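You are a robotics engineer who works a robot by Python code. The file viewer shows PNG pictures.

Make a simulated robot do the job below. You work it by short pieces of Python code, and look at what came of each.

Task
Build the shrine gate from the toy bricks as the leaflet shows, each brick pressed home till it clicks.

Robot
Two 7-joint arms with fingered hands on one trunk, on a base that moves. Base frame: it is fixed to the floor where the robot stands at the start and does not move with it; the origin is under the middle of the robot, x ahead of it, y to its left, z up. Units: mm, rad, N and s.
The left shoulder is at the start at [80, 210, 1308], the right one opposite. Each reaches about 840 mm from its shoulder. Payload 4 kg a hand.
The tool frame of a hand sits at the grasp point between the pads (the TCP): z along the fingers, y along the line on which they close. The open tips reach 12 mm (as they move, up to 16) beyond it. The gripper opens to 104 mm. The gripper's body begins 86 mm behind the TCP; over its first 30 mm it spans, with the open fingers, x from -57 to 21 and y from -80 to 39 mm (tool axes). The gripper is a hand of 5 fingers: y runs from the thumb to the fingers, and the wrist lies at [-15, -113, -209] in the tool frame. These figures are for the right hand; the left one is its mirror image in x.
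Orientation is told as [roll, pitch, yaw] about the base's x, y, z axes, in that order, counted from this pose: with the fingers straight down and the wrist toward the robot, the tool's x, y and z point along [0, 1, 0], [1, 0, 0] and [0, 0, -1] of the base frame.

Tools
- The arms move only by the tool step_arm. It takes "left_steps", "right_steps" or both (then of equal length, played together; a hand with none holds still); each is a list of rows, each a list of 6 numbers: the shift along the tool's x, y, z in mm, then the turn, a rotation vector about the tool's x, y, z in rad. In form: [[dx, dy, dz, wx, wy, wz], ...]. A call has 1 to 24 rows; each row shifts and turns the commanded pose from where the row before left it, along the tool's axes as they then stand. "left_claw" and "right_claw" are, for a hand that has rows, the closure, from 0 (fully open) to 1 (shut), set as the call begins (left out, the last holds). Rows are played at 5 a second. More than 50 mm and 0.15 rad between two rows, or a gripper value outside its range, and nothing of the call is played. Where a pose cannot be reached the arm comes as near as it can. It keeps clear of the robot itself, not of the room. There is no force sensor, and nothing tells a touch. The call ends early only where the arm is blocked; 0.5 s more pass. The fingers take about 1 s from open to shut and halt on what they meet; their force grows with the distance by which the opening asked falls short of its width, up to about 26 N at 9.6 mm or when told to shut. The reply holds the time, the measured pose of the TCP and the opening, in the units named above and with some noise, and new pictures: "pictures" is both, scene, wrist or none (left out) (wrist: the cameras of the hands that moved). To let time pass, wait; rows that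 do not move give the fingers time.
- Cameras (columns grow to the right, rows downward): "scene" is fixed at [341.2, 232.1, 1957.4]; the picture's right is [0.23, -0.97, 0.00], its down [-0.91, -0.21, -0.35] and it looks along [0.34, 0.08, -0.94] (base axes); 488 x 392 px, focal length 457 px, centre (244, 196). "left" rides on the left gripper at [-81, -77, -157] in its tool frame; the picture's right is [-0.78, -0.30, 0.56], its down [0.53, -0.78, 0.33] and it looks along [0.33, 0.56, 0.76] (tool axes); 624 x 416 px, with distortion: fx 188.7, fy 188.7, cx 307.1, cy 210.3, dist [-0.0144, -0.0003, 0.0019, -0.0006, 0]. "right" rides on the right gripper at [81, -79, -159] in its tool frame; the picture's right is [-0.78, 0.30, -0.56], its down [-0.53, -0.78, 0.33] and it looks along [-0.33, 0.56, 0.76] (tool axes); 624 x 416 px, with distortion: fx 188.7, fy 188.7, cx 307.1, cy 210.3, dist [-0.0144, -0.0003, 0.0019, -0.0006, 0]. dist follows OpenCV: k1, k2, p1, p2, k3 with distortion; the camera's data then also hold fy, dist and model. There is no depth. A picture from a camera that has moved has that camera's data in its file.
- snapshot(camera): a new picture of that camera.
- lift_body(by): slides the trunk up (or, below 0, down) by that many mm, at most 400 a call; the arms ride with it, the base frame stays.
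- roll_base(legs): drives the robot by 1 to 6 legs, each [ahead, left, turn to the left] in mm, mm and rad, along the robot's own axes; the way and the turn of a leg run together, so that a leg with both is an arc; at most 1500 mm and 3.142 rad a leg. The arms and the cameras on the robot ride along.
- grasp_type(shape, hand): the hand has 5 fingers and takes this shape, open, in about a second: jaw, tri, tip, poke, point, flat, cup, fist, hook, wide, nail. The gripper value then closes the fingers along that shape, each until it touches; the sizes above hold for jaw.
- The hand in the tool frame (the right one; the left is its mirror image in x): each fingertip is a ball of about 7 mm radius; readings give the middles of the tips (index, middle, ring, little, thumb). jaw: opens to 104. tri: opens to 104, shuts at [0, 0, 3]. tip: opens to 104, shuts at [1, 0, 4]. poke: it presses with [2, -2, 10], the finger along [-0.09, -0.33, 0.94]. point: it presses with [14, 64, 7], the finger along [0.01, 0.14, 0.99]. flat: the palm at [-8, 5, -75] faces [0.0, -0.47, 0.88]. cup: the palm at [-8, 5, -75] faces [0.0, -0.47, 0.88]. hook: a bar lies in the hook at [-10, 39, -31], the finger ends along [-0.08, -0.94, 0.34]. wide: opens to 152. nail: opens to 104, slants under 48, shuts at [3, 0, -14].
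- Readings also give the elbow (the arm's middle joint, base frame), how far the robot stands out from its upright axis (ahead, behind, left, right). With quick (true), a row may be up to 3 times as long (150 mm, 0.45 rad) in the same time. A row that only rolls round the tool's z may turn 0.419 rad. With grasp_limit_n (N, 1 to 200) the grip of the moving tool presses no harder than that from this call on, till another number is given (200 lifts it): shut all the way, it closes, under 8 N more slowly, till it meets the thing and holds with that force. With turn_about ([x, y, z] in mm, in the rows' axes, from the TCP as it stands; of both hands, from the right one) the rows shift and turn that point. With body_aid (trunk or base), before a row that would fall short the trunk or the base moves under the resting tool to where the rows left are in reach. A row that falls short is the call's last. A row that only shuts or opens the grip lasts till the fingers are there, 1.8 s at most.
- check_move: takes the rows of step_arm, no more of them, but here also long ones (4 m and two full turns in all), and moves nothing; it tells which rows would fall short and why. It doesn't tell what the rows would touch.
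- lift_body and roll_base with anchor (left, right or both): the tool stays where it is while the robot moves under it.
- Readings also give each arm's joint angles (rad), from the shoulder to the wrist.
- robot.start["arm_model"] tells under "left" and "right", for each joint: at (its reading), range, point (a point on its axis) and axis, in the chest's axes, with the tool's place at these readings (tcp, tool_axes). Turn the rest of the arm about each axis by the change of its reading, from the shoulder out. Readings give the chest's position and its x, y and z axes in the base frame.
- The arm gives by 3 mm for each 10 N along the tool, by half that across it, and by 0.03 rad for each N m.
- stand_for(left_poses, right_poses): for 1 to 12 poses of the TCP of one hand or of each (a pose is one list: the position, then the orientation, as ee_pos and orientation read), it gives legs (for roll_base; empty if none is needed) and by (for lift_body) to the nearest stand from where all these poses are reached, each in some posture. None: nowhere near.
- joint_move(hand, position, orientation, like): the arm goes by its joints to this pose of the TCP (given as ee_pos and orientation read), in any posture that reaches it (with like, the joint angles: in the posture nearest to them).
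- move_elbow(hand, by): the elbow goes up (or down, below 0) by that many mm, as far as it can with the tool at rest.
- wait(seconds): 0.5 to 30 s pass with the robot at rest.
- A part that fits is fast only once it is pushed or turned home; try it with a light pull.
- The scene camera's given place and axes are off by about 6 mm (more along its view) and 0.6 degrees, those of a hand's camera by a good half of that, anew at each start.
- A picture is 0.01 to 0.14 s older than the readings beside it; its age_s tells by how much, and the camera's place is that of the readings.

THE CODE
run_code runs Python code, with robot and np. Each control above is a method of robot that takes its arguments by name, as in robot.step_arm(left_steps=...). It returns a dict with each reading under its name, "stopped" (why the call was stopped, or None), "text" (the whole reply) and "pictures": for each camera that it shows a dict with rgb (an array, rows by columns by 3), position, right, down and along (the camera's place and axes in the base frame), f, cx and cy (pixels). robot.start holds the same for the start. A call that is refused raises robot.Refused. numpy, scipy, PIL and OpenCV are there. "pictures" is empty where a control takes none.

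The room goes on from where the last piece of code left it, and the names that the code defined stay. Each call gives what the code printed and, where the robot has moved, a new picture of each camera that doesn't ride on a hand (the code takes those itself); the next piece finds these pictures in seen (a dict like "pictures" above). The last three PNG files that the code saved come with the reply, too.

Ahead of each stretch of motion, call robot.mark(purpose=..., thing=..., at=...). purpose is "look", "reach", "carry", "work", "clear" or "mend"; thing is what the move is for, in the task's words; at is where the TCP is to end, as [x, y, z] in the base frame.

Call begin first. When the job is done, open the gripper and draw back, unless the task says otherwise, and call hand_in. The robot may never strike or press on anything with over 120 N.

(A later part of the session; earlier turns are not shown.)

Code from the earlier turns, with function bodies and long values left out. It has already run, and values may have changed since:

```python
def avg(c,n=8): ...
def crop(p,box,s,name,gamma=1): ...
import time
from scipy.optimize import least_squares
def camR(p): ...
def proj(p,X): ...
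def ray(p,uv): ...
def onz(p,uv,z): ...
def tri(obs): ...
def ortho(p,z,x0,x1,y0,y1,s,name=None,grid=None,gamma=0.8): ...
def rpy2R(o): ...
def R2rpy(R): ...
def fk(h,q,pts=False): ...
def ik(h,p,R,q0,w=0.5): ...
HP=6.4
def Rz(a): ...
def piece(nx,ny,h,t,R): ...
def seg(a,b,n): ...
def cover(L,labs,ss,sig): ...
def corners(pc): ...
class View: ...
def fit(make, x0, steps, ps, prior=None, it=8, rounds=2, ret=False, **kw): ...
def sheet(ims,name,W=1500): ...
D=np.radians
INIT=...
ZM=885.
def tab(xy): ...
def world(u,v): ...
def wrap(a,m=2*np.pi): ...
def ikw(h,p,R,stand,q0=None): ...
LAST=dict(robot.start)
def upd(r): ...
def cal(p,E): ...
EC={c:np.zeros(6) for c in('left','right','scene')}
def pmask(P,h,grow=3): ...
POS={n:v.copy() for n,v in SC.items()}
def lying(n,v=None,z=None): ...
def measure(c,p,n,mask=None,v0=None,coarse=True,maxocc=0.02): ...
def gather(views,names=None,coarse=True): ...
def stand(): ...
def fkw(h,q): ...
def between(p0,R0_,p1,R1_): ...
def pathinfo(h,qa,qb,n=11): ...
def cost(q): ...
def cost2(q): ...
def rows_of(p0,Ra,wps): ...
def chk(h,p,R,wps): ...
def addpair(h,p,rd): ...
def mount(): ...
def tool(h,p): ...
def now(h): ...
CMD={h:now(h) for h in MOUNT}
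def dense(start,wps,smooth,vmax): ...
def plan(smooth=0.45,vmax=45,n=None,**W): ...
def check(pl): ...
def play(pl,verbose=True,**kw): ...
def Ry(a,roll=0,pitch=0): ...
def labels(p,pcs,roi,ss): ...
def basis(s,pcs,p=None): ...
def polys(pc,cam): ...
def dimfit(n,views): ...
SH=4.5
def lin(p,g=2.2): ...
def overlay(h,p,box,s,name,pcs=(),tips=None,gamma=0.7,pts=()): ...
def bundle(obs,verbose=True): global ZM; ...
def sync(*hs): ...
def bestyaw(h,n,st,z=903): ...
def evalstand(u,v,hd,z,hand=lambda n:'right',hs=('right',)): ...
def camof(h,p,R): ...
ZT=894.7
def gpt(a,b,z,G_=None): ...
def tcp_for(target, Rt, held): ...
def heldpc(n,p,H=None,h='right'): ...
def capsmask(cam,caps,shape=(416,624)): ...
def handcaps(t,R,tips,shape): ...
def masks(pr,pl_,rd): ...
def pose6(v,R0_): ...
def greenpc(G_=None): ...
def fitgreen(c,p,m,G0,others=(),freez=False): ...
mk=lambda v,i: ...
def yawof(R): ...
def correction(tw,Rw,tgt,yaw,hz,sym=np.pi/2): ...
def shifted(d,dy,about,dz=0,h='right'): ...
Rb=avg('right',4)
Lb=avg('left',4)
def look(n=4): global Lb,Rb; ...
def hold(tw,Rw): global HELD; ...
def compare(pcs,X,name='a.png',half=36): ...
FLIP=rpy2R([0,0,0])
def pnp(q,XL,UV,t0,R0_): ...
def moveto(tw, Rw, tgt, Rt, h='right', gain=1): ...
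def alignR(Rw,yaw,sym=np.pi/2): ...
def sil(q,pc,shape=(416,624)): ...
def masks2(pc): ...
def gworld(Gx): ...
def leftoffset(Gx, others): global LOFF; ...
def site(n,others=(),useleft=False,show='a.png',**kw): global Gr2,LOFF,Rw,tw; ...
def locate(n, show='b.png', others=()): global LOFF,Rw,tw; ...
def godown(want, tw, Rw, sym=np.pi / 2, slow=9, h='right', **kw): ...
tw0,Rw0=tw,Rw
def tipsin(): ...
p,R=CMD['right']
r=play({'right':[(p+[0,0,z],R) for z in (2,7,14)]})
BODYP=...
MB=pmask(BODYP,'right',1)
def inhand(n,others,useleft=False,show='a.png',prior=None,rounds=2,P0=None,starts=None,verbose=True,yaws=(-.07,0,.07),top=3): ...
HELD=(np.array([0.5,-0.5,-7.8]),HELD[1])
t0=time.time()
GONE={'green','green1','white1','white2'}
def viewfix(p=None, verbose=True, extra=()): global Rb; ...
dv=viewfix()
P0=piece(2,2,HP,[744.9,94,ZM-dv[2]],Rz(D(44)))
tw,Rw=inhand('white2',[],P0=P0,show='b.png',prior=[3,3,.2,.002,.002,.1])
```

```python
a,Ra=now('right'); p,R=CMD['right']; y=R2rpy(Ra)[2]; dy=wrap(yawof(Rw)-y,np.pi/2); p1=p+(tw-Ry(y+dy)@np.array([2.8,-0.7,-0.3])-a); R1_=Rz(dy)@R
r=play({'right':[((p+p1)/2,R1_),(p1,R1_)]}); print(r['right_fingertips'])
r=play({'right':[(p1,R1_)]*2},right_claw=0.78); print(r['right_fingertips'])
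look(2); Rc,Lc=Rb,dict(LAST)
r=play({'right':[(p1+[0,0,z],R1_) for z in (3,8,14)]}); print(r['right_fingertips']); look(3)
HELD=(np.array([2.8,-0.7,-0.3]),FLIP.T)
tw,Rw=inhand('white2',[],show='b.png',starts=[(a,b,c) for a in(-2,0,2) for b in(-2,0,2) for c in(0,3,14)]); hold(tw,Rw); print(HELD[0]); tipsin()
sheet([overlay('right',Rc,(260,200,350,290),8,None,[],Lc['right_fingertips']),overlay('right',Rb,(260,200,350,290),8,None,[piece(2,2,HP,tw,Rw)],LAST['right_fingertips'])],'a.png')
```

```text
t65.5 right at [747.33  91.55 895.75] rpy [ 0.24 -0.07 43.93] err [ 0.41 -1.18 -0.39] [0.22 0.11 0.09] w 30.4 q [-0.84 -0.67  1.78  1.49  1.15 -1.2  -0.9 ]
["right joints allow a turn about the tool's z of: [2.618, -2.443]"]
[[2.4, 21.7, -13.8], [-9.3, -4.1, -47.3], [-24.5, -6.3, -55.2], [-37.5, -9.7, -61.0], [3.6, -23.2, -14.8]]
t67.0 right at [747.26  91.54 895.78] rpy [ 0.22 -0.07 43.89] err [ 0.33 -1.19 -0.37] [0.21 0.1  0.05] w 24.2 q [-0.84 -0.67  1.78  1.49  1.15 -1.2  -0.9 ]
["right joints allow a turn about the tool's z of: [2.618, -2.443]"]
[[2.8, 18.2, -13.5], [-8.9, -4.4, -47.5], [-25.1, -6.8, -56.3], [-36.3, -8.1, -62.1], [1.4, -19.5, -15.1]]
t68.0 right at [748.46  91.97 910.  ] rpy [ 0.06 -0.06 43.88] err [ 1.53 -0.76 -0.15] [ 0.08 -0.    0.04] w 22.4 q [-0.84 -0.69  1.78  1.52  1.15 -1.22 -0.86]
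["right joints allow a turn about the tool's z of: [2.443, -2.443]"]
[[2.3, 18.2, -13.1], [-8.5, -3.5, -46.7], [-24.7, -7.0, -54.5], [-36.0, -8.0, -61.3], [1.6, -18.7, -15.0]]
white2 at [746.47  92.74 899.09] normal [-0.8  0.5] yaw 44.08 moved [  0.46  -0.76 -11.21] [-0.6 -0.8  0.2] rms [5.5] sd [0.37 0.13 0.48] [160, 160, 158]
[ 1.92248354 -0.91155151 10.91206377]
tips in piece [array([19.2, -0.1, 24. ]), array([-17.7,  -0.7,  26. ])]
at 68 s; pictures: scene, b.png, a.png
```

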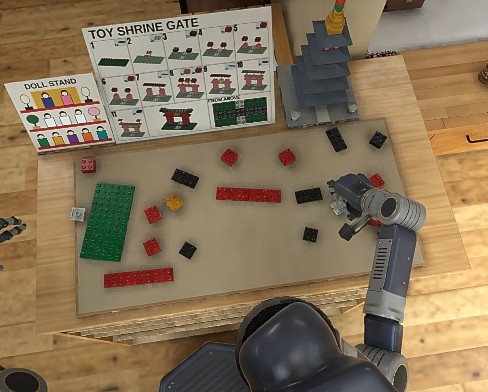

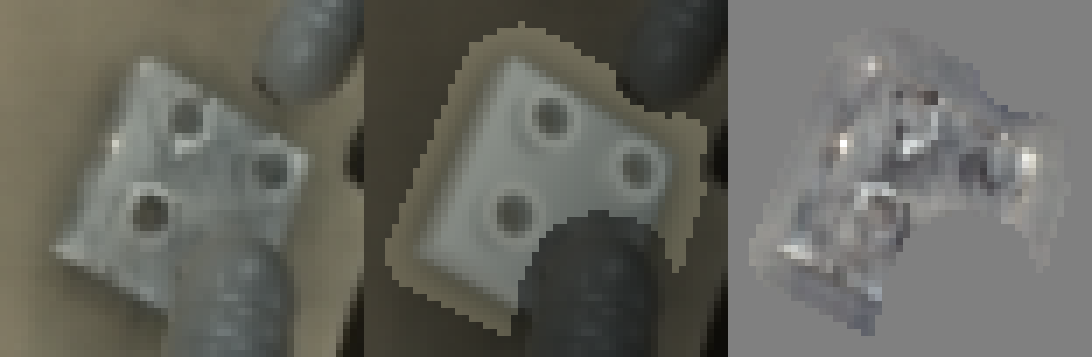

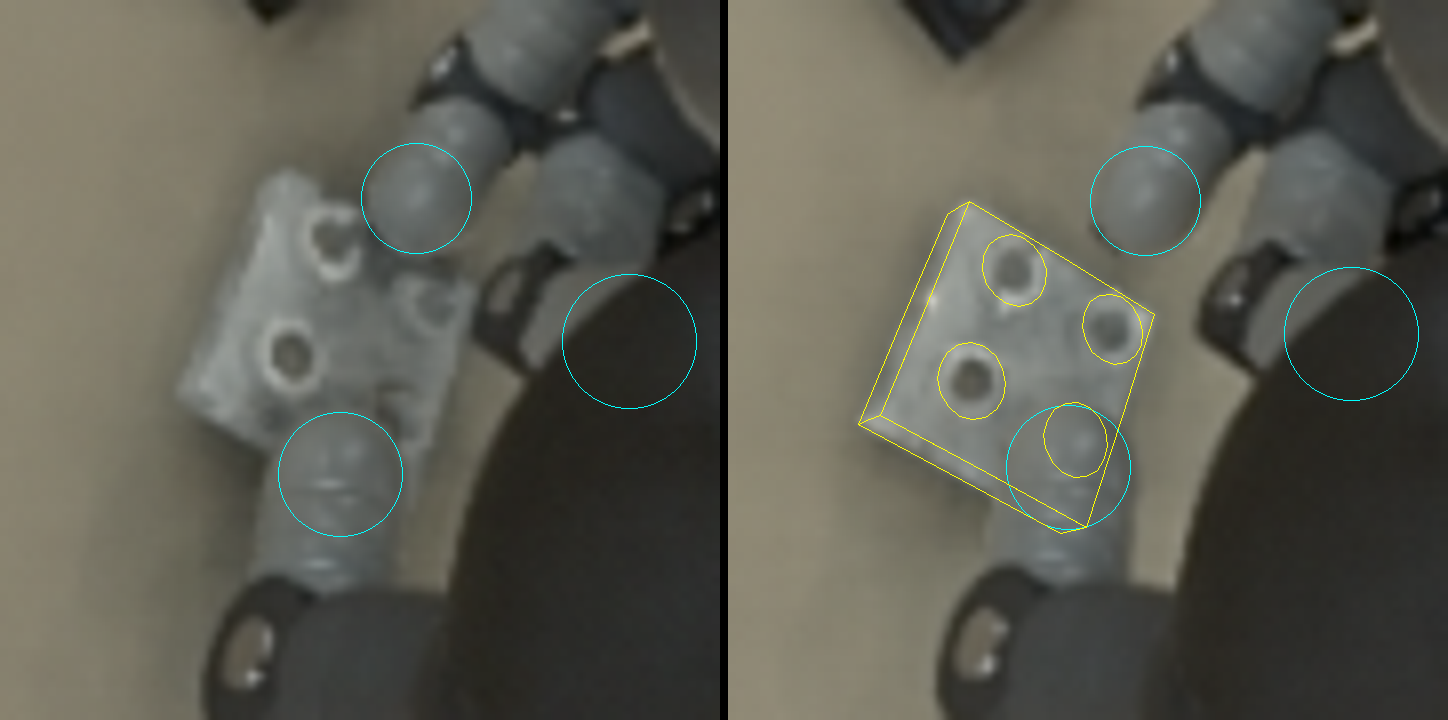

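```python
p2=p1-[0,0,5.0]
r=play({'right':[(p2+[0,0,z],R1_) for z in (15,8,3,0)]},right_claw=0.62); print(r['right_fingertips'])
r=play({'right':[(p2,R1_)]*3},right_claw=0.785,grasp_limit_n=3); print(r['right_fingertips'])
look(2); Rc,Lc=Rb,dict(LAST)
r=play({'right':[(p2+[0,0,z],R1_) for z in (3,8,14)]}); print(r['right_fingertips']); look(3)
HELD=(np.array([2.0,-0.7,-5.3]),FLIP.T)
tw,Rw=inhand('white2',[],show='b.png',starts=[(a,b,c) for a in(-2,0,2) for b in(-2,0,2) for c in(0,3,14)],prior=[3,3,5,.1,.1,.1]); hold(tw,Rw); print(HELD[0]); tipsin()
sheet([overlay('right',Rc,(260,200,350,290),8,None,[],Lc['right_fingertips']),overlay('right',Rb,(260,200,350,290),8,None,[piece(2,2,HP,tw,Rw)],LAST['right_fingertips'])],'a.png')
```

```text
t69.3 right at [748.01  92.81 889.92] rpy [ 0.11  0.02 43.88] err [ 1.08  0.08 -1.23] [0.06 0.09 0.03] w 40.9 q [-0.84 -0.66  1.77  1.47  1.15 -1.18 -0.9 ]
["right joints allow a turn about the tool's z of: [2.618, -2.443]"]
[[1.2, 27.7, -13.9], [-8.5, -3.5, -46.7], [-24.7, -7.0, -54.5], [-36.0, -8.0, -61.3], [1.6, -28.4, -14.8]]
t71.0 right at [749.89  93.06 890.58] rpy [ 0.05 -0.12 43.93] err [ 2.96  0.34 -0.56] [ 0.12 -0.05  0.09] w 22.6 q [-0.84 -0.67  1.77  1.48  1.15 -1.19 -0.9 ]
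["right joints allow a turn about the tool's z of: [2.618, -2.443]"]
[[2.8, 17.3, -13.7], [-8.0, -4.1, -52.3], [-25.3, -6.4, -60.4], [-37.3, -6.7, -66.1], [2.0, -19.9, -15.8]]
t72.0 right at [749.14  91.56 902.68] rpy [ 0.08 -0.08 43.78] err [ 2.21 -1.17 -2.46] [ 0.11  0.   -0.06] w 22.6 q [-0.84 -0.69  1.78  1.5   1.16 -1.21 -0.87]
["right joints allow a turn about the tool's z of: [2.443, -2.443]"]
[[1.4, 18.0, -14.6], [-7.6, -3.7, -48.0], [-24.1, -8.6, -54.8], [-36.1, -7.4, -62.3], [1.4, -18.8, -15.5]]
white2 at [746.74  90.33 902.51] normal [ 1.6 -4.3] yaw 42.32 moved [-0.51 -2.18 -5.47] [ 4.1  1.6 -1.5] rms [6.0] sd [0.31 0.13 0.42] [201, 211, 203]
[ 0.7752201  -2.58151249  0.16906073]
tips in piece [array([21. ,  2.2, 14.1]), array([-15.8,   1.4,  16.1])]
at 72 s; pictures: scene, b.png, a.png
```

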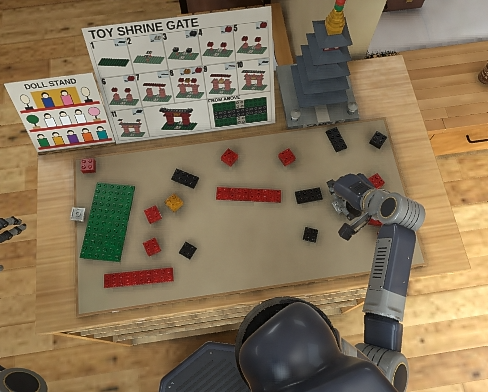

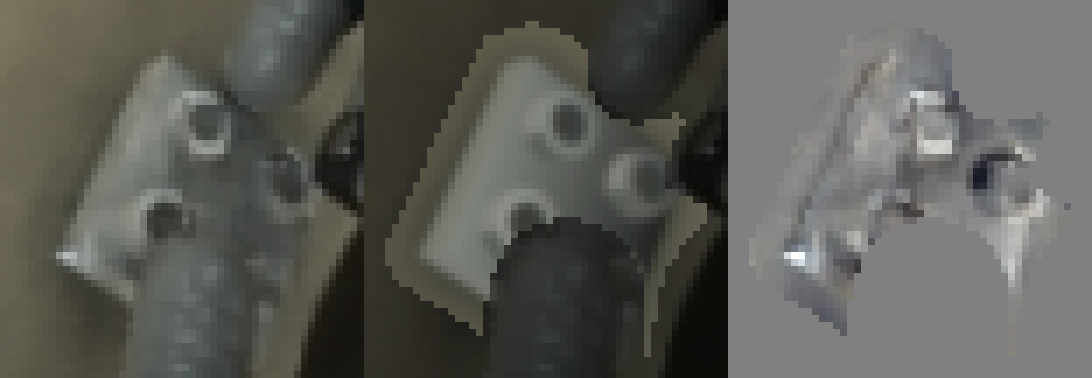

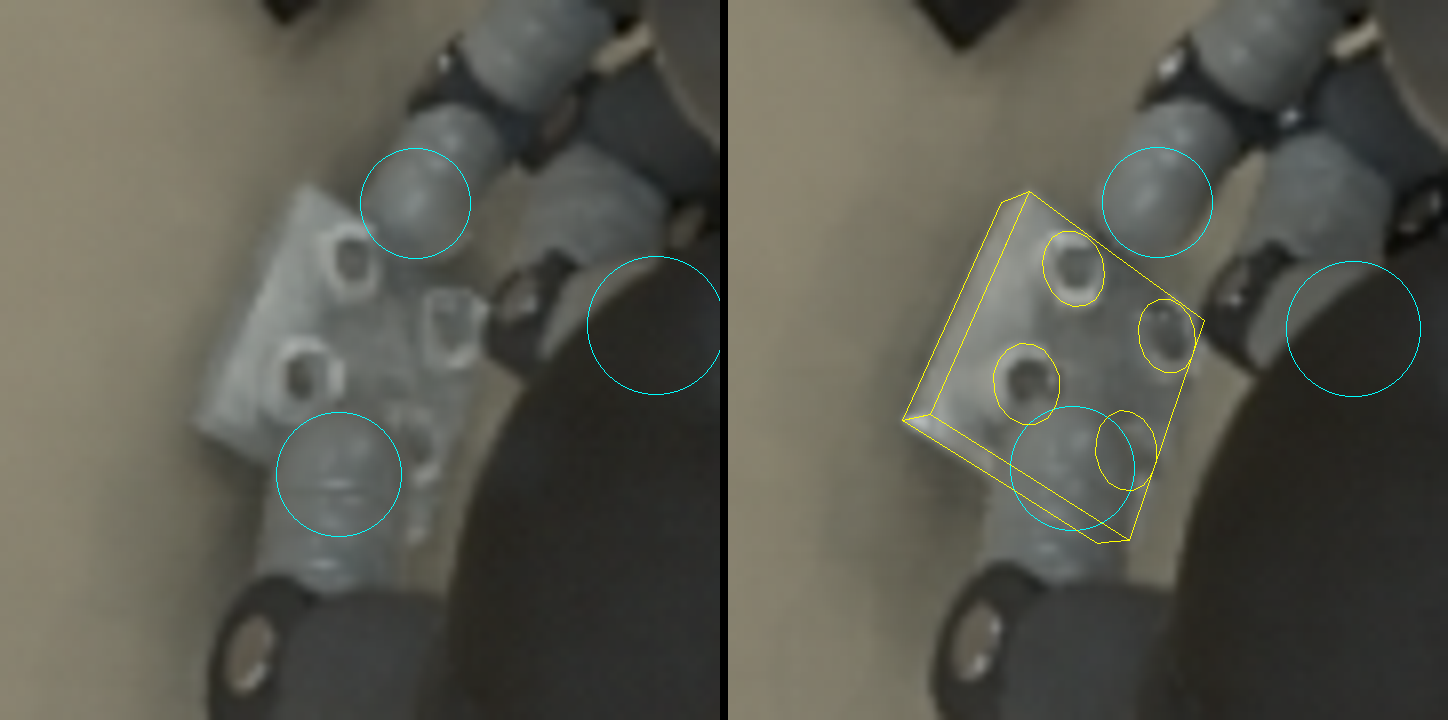

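```python
HELD=(np.array([1.8,-2.5,-2.0]),FLIP.T); G=np.array([580.5,631.2,0.1250]); Gr2=np.r_[G,0]
tp,Rt=tcp_for(gpt(0,-32,ZM+HP+SH+9),Rz(G[2]+np.pi/2),HELD)
p,R=CMD['right']
pl=plan(right=[(p+[0,0,35],R,25),(np.array([650,370,ZT+50]),Ry(D(68))),(tp+[0,0,28],Rt),(tp,Rt,14)]); print(len(pl['right']),check(pl))
```

```text
18 right hand would fall short: row 13, 14, 15, 16 (row 13: joint 1 at its end (1 is at the shoulder); short by 33.0 mm and 0.07 rad; another posture of the arm reaches the last pose; with body_aid the robot looks for a place from which the rows are in reach)
right fingertips at the last pose, as now bent (base frame): [[581.0, 619.0, 927.0], [594.0, 599.0, 961.0], [611.0, 597.0, 968.0], [622.0, 598.0, 975.0], [586.0, 583.0, 928.0]]
at 72 s; pictures: scene
```

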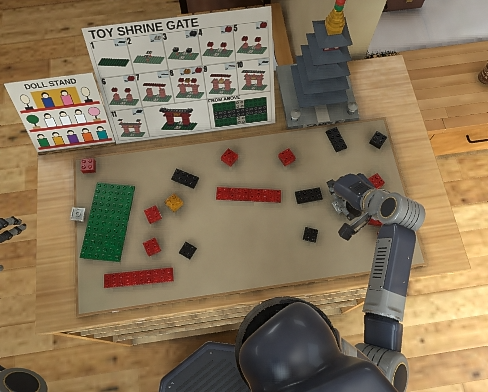

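```python
def ok(pl): return check(pl).split('\n')[0]
for mid,y in [((650,370),20),((650,370),40),((700,380),45),((720,400),70),((620,330),30),((680,300),20),((740,350),10)]:
    pl=plan(right=[(p+[0,0,35],R,25),(np.array([*mid,ZT+50]),Ry(D(y))),(tp+[0,0,28],Rt),(tp,Rt,14)]); print(mid,y,len(pl['right']),ok(pl)[:150])
```

```text
(650, 370) 20 22 every row is in reach
(650, 370) 40 20 every row is in reach
(700, 380) 45 19 right hand would fall short: row 13, 14, 15, 16, 18 (row 13: joint 1 at its end (1 is at the shoulder); short by 20.0 mm and 0.07 rad; another posture
(720, 400) 70 18 right hand would fall short: row 12, 13, 14, 15, 16 (row 12: joint 1 at its end (1 is at the shoulder); short by 15.0 mm and 0.035 rad; another postur
(620, 330) 30 21 every row is in reach
(680, 300) 20 21 every row is in reach
(740, 350) 10 23 right hand would fall short: row 15, 16, 17, 18, 19, 20, 21 (row 15: joint 1 at its end (1 is at the shoulder); short by 13.0 mm and 0.07 rad; another
at 72 s; pictures: scene
```

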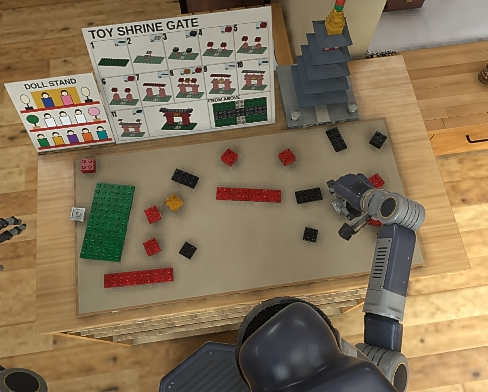

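```python
pl=plan(right=[(p+[0,0,35],R,25),(np.array([640,350,ZT+50]),Ry(D(34))),(tp+[0,0,28],Rt),(tp,Rt,14)]); s=ok(pl); print(s)
if s.startswith('every'):
    robot.mark(purpose='carry',thing='white plate',at=(tp-[0,0,9]).tolist())
    r=play(pl); print(r['right_fingertips'])
    site('white2',useleft=True,show='b.png',starts=[(a,b,c) for a in(-2,0,2) for b in(-2,0,2) for c in(-2,1)]); compare([piece(2,2,HP,tw,Rw)],tw)
```

```text
every row is in reach
t76.9 right at [588.45 603.39 913.47] rpy [ 0.13 -0.12 97.14] err [2.49 1.24 0.16] [ 0.1   0.15 -0.02] w 22.6 q [-0.53  0.55  0.82  1.4   0.18 -1.46 -1.07]
["right joints allow a turn about the tool's z of: [3.316, -1.745]"]
[[1.4, 18.0, -14.6], [-7.6, -3.7, -48.0], [-24.1, -8.6, -54.8], [-36.1, -7.4, -62.3], [1.4, -18.8, -15.5]]
green [582.614 633.121   0.13   -0.436]
LOFF [0.45 1.21 1.99]
white2 at [587.54 598.54 914.04] normal [10.5  4.2] yaw 88.97 moved [ 0.56 -2.14 -1.43] [-5.1 10.1 -8.1] rms [7.1, 4.7] sd [0.08 0.1  0.14] [489, 493, 484]
in green frame [  0.39 -34.93  19.06] yaw -8.50
tips in piece [array([21.3,  5.8, 15. ]), array([-15.1,   0.5,  13.9])]
at 77 s; pictures: scene, b.png, a.png
```

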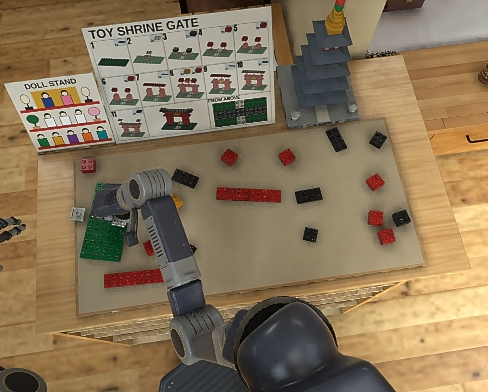

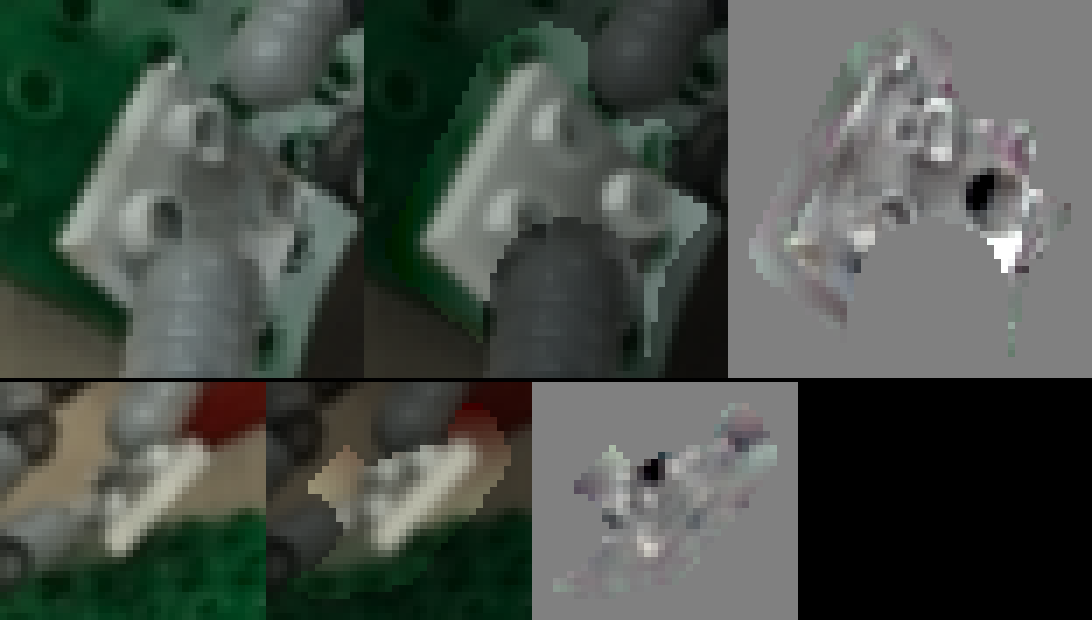

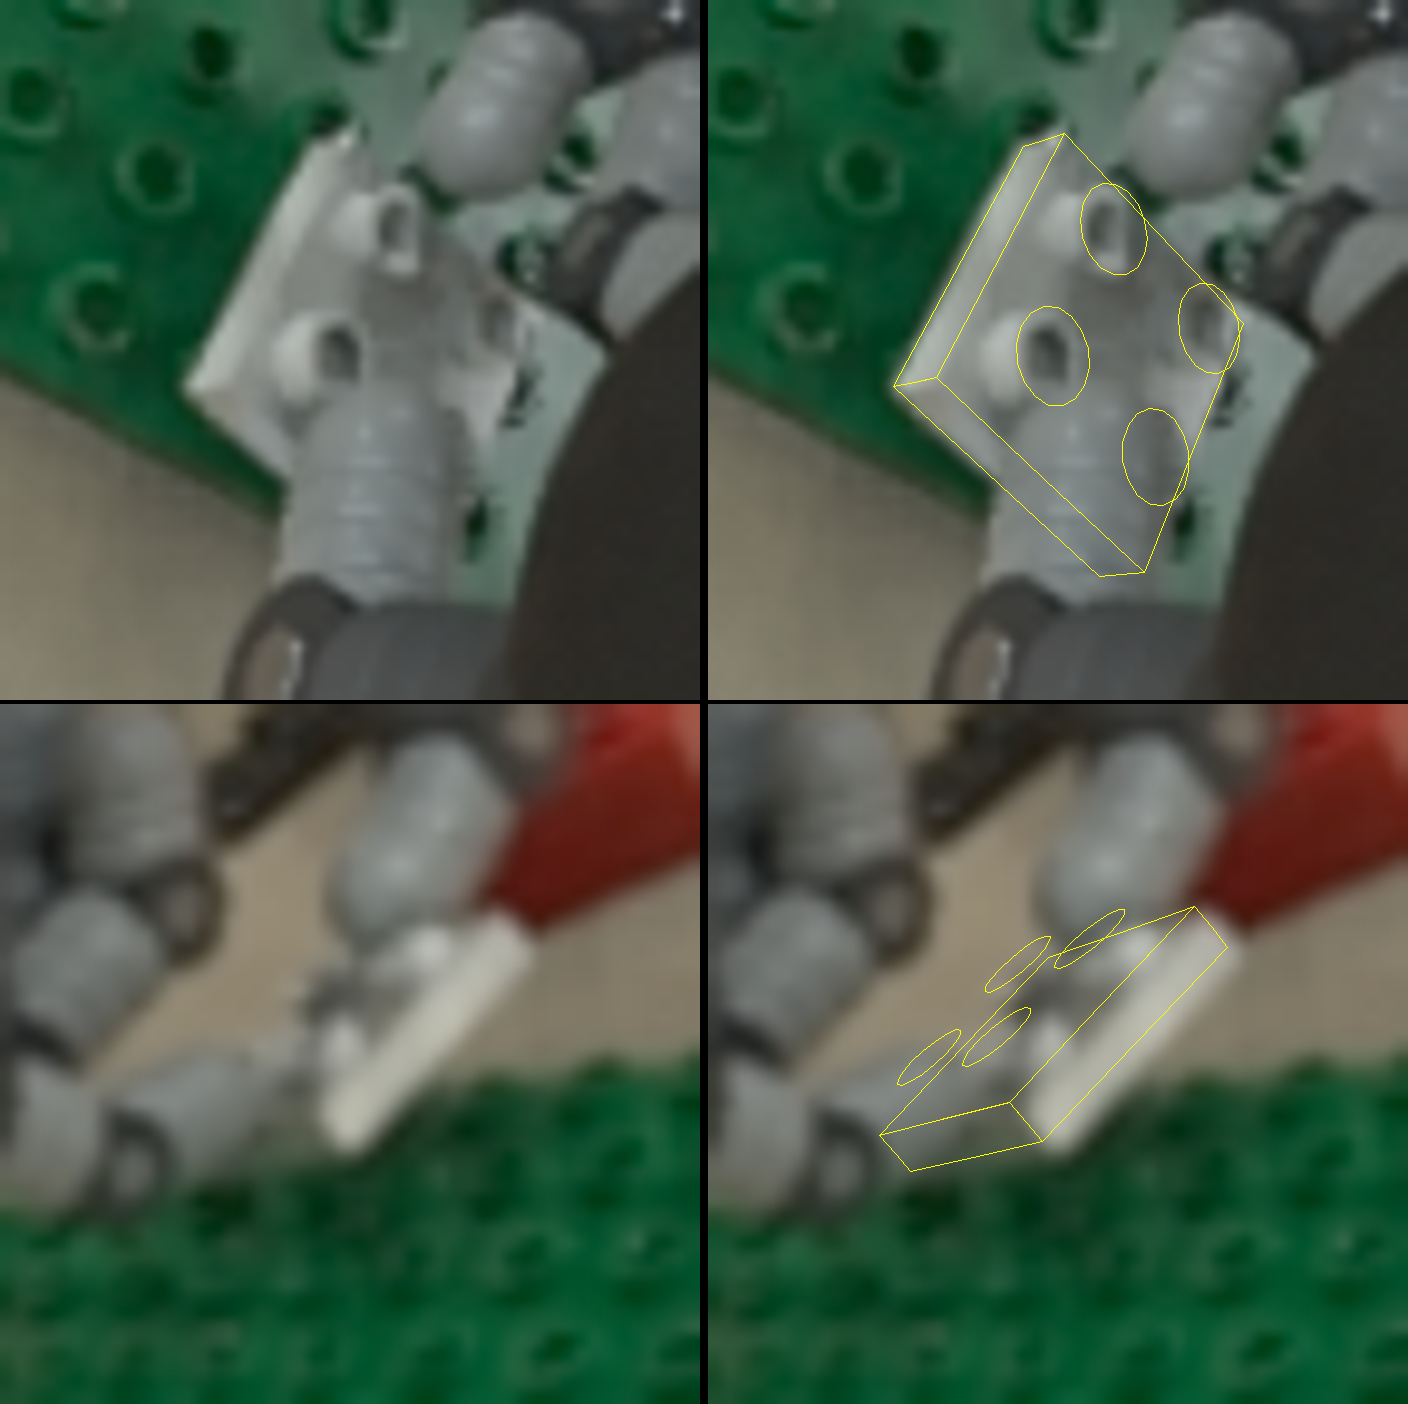

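```python
def zbase(): return ZM+Gr2[3]+HP
p1,R1_=moveto(tw,Rw,gpt(0,-32,zbase()+SH+2.0,Gr2),alignR(Rw,Gr2[2]))
p0,R0_=CMD['right']
r=play(plan(right=[(p1+[0,0,4],R1_,10),(p1,R1_,4)],smooth=0.25)); print(r['right_fingertips'])
site('white2',useleft=True,show='b.png',starts=[(a,b,c) for a in(-1.5,0,1.5) for b in(-1.5,0,1.5) for c in(0,)]); compare([piece(2,2,HP,tw,Rw)],tw)
```

```text
t78.2 right at [586.13 603.76 907.81] rpy [-11.23  -2.75 106.16] err [ 1.61 -1.36  0.13] [-0.08 -0.24  0.21] w 22.6 q [-0.6   0.44  0.82  1.48  0.26 -1.35 -1.26]
["right joints allow a turn about the tool's z of: [3.84, -2.269]"]
[[1.4, 18.0, -14.6], [-7.6, -3.7, -48.0], [-24.1, -8.6, -54.8], [-36.1, -7.4, -62.3], [1.4, -18.8, -15.5]]
green [581.754 632.571   0.133  -0.026]
LOFF [-0.92  0.88  2.52]
white2 at [586.02 599.14 907.78] normal [-1.4  0.2] yaw 99.89 moved [ 0.11  0.35 -0.08] [-0.1 -1.   2.2] rms [5.6, 3.8] sd [0.08 0.12 0.13] [384, 385, 386]
in green frame [ -0.21 -33.7   12.39] yaw 2.26
tips in piece [array([21.2,  4.8, 15.2]), array([-15.4,   1. ,  14. ])]
at 78 s; pictures: scene, b.png, a.png
```

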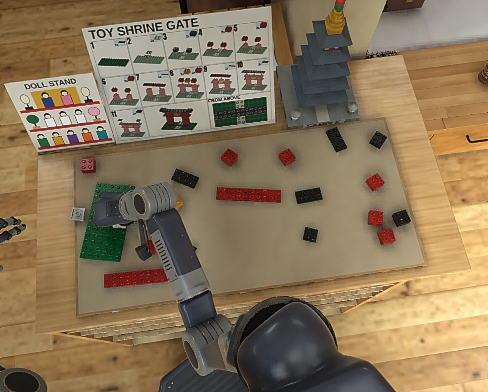

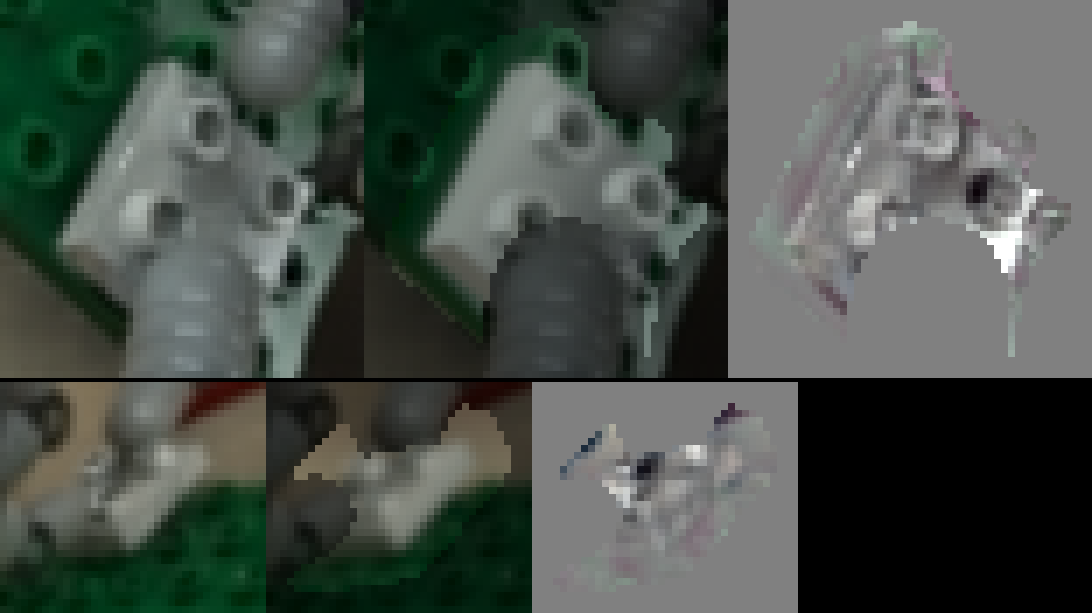

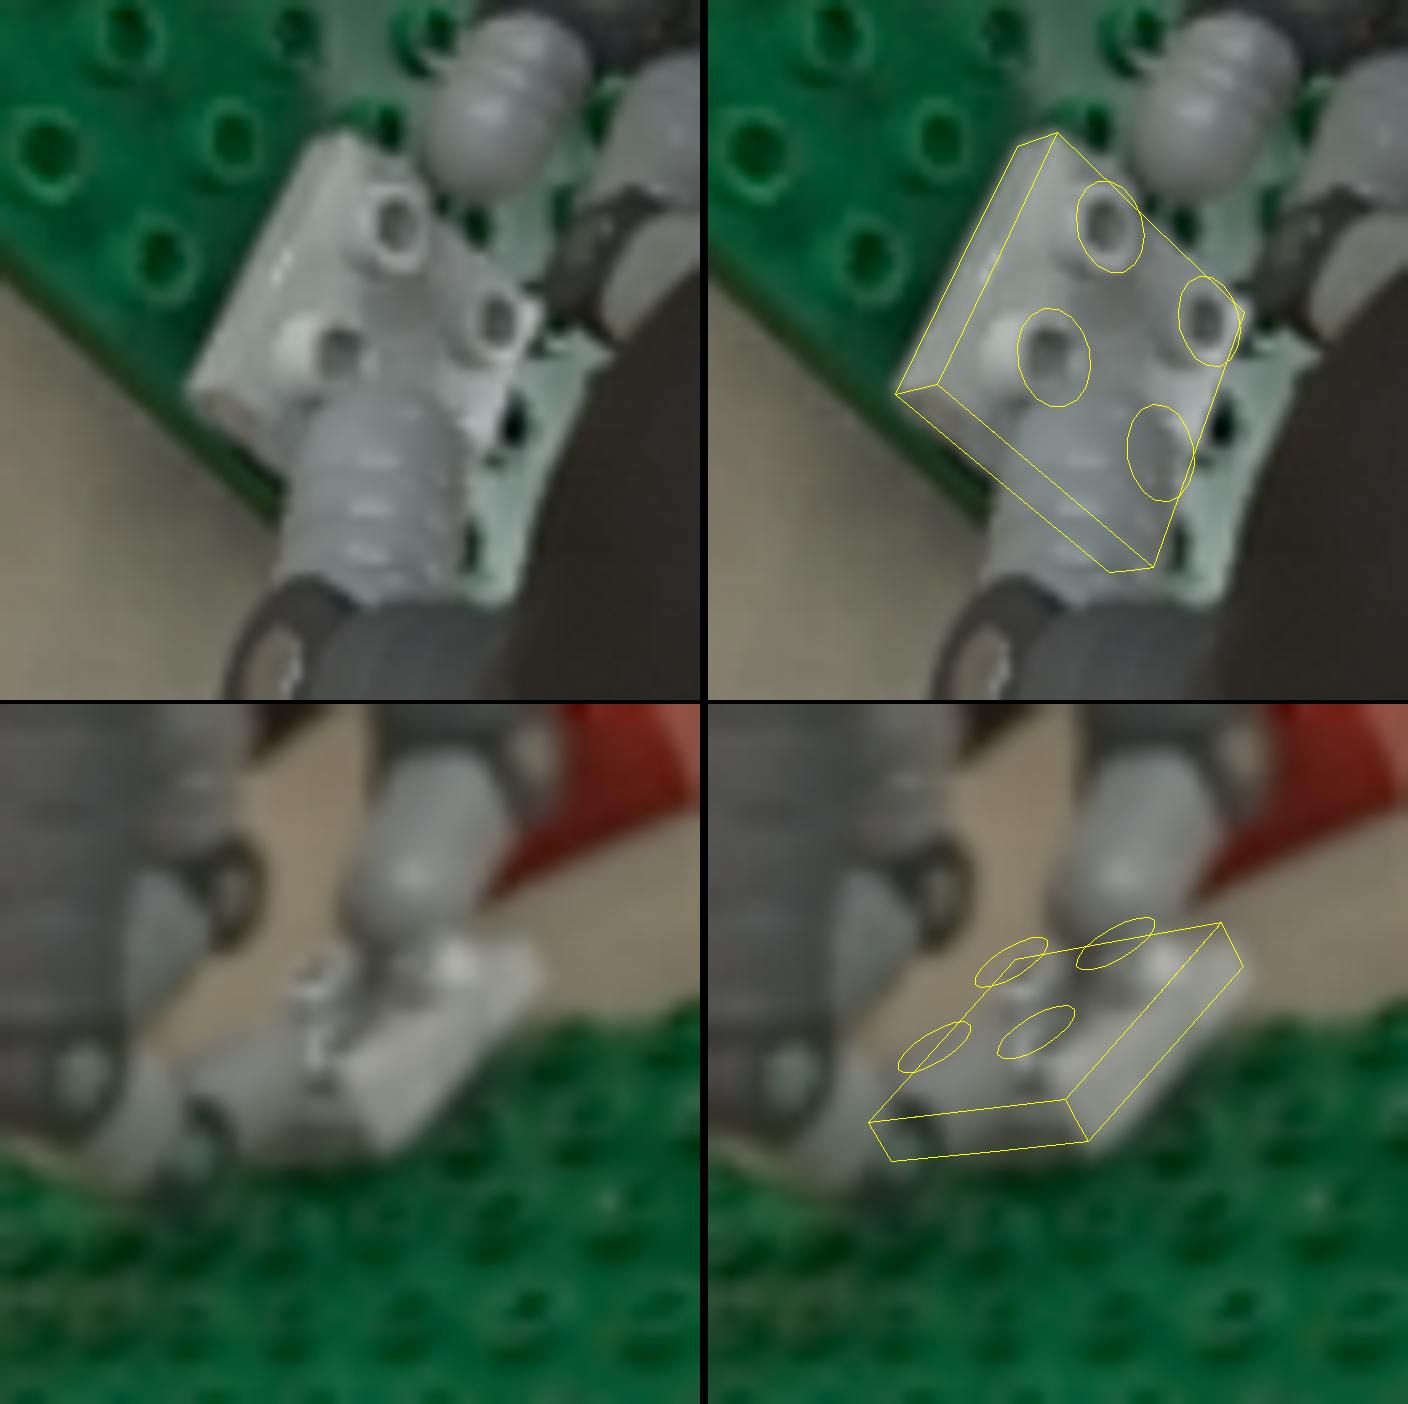

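```python
robot.mark(purpose='work',thing='white plate',at=(CMD['right'][0]-[0,0,6]).tolist())
p1,R1_=moveto(tw,Rw,gpt(0,-32,tw[2],Gr2),alignR(Rw,Gr2[2]),gain=0.8)
r=play({'right':[(p1,R1_),(p1-[0,0,2],R1_),(p1-[0,0,4.5],R1_)]}); print(r['right_fingertips'])
site('white2',useleft=True,show='b.png',starts=[(a,b,c) for a in(-1.5,0,1.5) for b in(-1.5,0,1.5) for c in(0,-2)]); compare([piece(2,2,HP,tw,Rw)],tw)
```

```text
t79.0 right at [585.81 605.77 905.47] rpy [ -9.91  -3.2  104.22] err [ 1.16 -1.05  2.27] [-0.17  0.04  0.15] w 22.5 q [-0.6   0.45  0.83  1.46  0.26 -1.34 -1.23]
["right joints allow a turn about the tool's z of: [3.84, -2.269]"]
[[1.4, 18.0, -14.6], [-7.6, -3.7, -48.0], [-24.1, -8.6, -54.8], [-36.1, -7.4, -62.3], [2.5, -18.6, -15.9]]
green [581.369 632.847   0.134   0.285]
LOFF [-0.84  0.83  2.66]
white2 at [585.36 604.86 905.72] normal [ 3.4 -2.1] yaw 99.69 moved [-0.11  3.46  0.4 ] [2.3 3.3 1.6] rms [6.4, 4.1] sd [0.12 0.18 0.19] [338, 339, 341]
in green frame [  0.21 -28.27  10.02] yaw 2.02
tips in piece [array([18.5,  5.4, 13.7]), array([-18.1,   3.8,  14.5])]
at 81 s; pictures: scene, b.png, a.png
```

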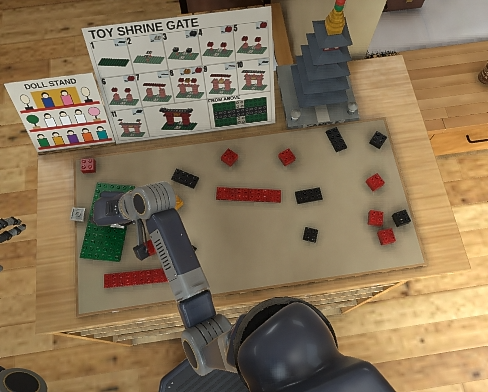

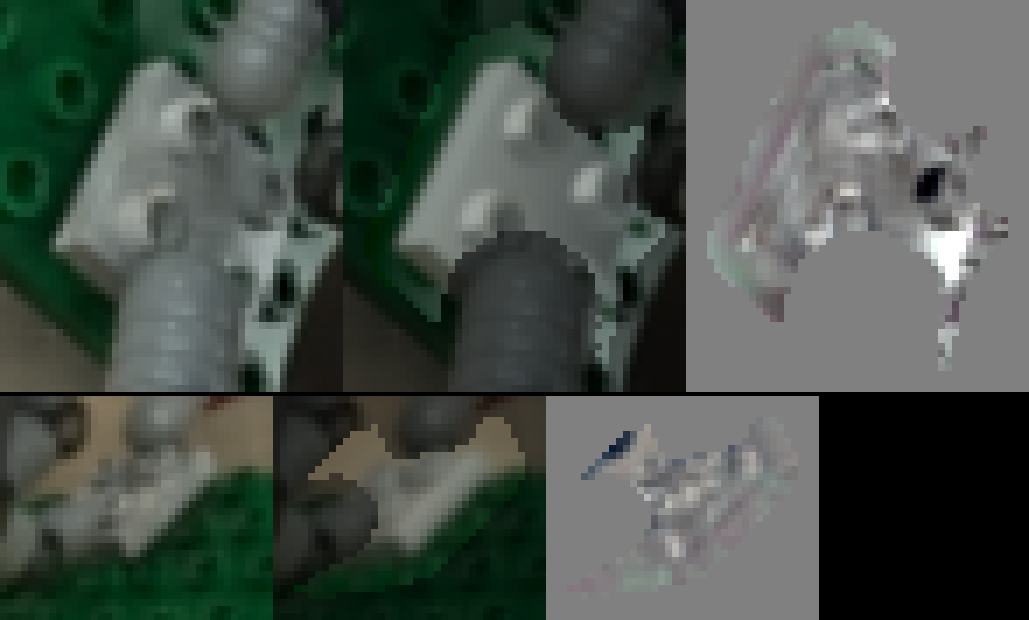

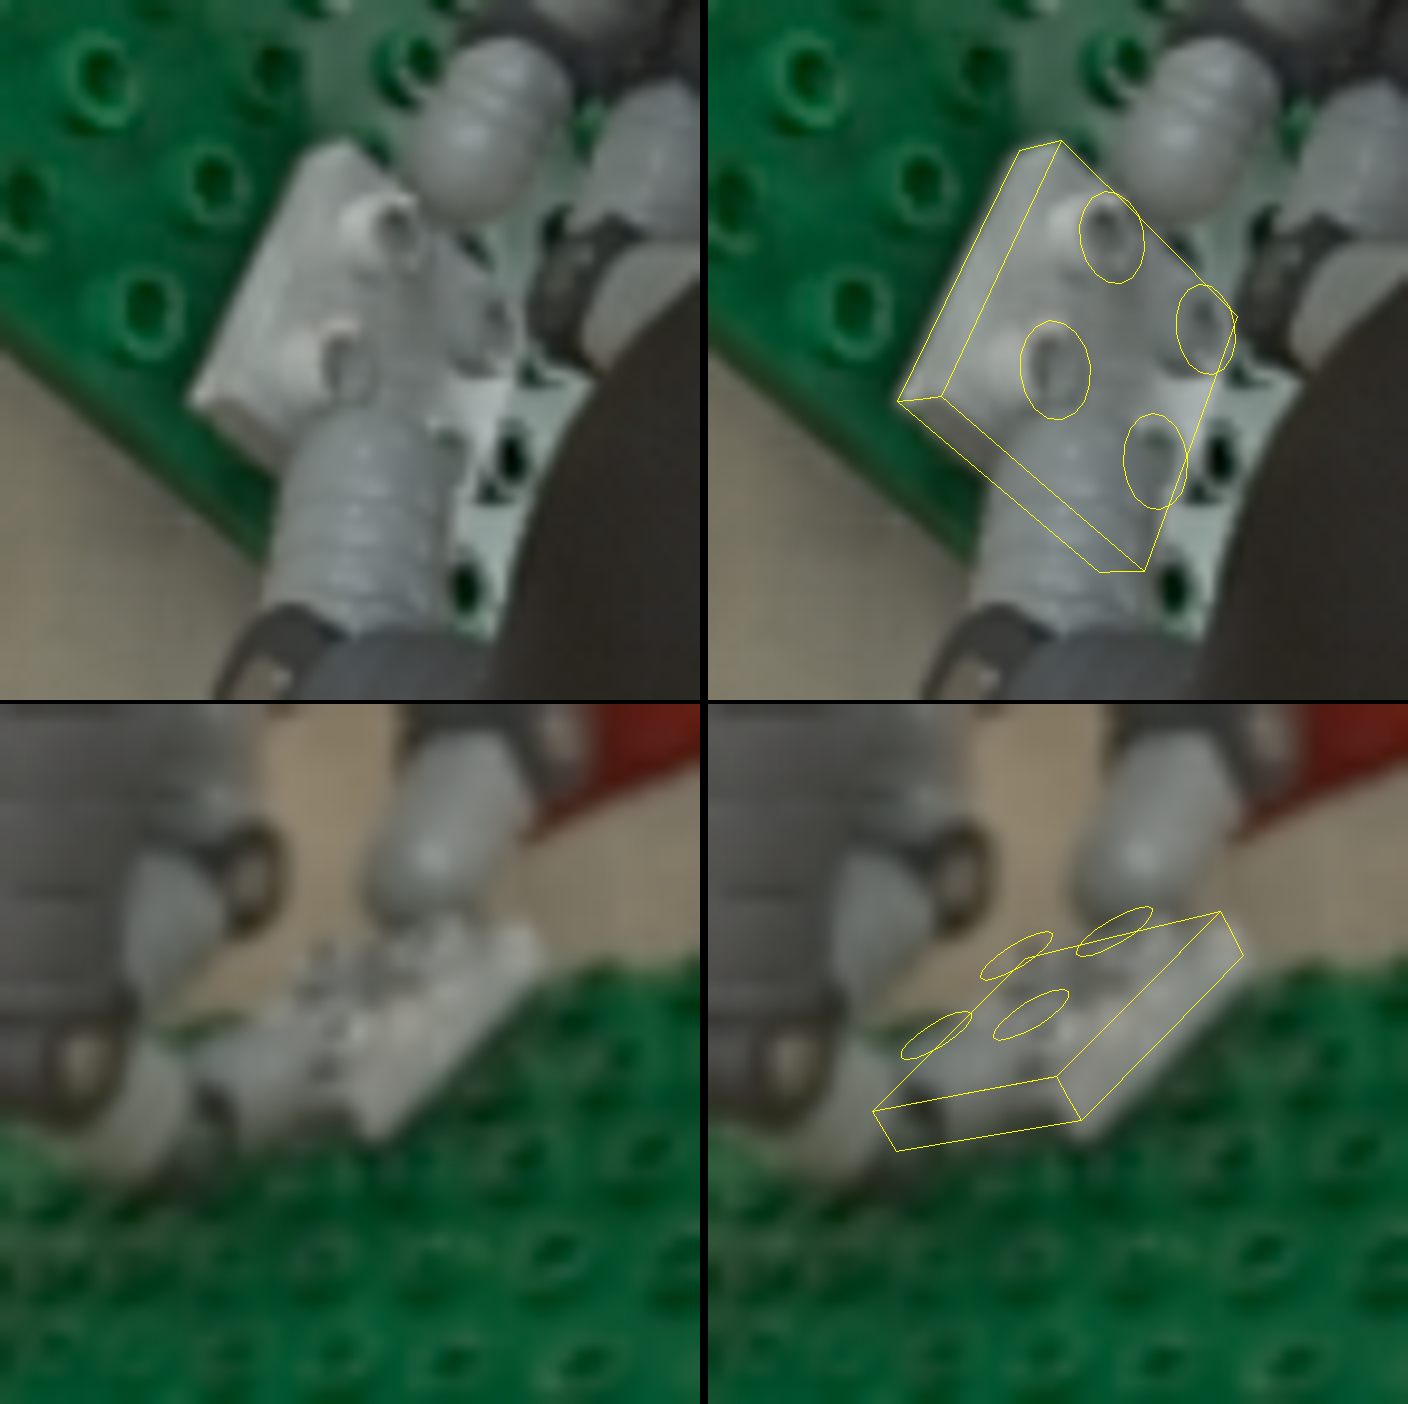

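```python
p,R=CMD['right']; d=gpt(0,-32,0,Gr2)[:2]-tw[:2]; p1,R1_=shifted(d,D(-1.6),tw,0)
r=play({'right':[((p+p1)/2+[0,0,0.7],R1_),(p1+[0,0,0.5],R1_),(p1,R1_)]}); print(r['right_fingertips'])
site('white2',useleft=True,show='b.png',starts=[(a,b,c) for a in(-1.5,0,1.5) for b in(-1.5,0,1.5,3.5) for c in(0,2)]); compare([piece(2,2,HP,tw,Rw)],tw)
```

```text
t86.3 right at [585.14 601.1  904.01] rpy [ -9.98  -3.4  102.56] err [ 0.18 -1.99  0.81] [0.04 0.02 0.08] w 22.7 q [-0.61  0.43  0.84  1.48  0.26 -1.32 -1.2 ]
["right joints allow a turn about the tool's z of: [3.84, -2.443]"]
[[2.1, 19.0, -12.6], [-7.4, -3.4, -46.6], [-24.1, -8.6, -54.8], [-36.1, -7.4, -62.3], [2.5, -18.6, -15.9]]
green [580.8   631.984   0.133   0.146]
LOFF [-0.91 -0.5   2.1 ]
white2 at [585.23 600.37 904.83] normal [ 1.3 -3. ] yaw 98.10 moved [0.48 0.4  0.46] [ 0.6 -1.9  0. ] rms [5.4, 3.2] sd [0.1  0.15 0.18] [305, 302, 307]
in green frame [  0.2  -31.92   9.27] yaw 0.49
tips in piece [array([19.3,  5.8, 11.2]), array([-18.3,   3.9,  14.2])]
at 86 s; pictures: scene, b.png, a.png
```

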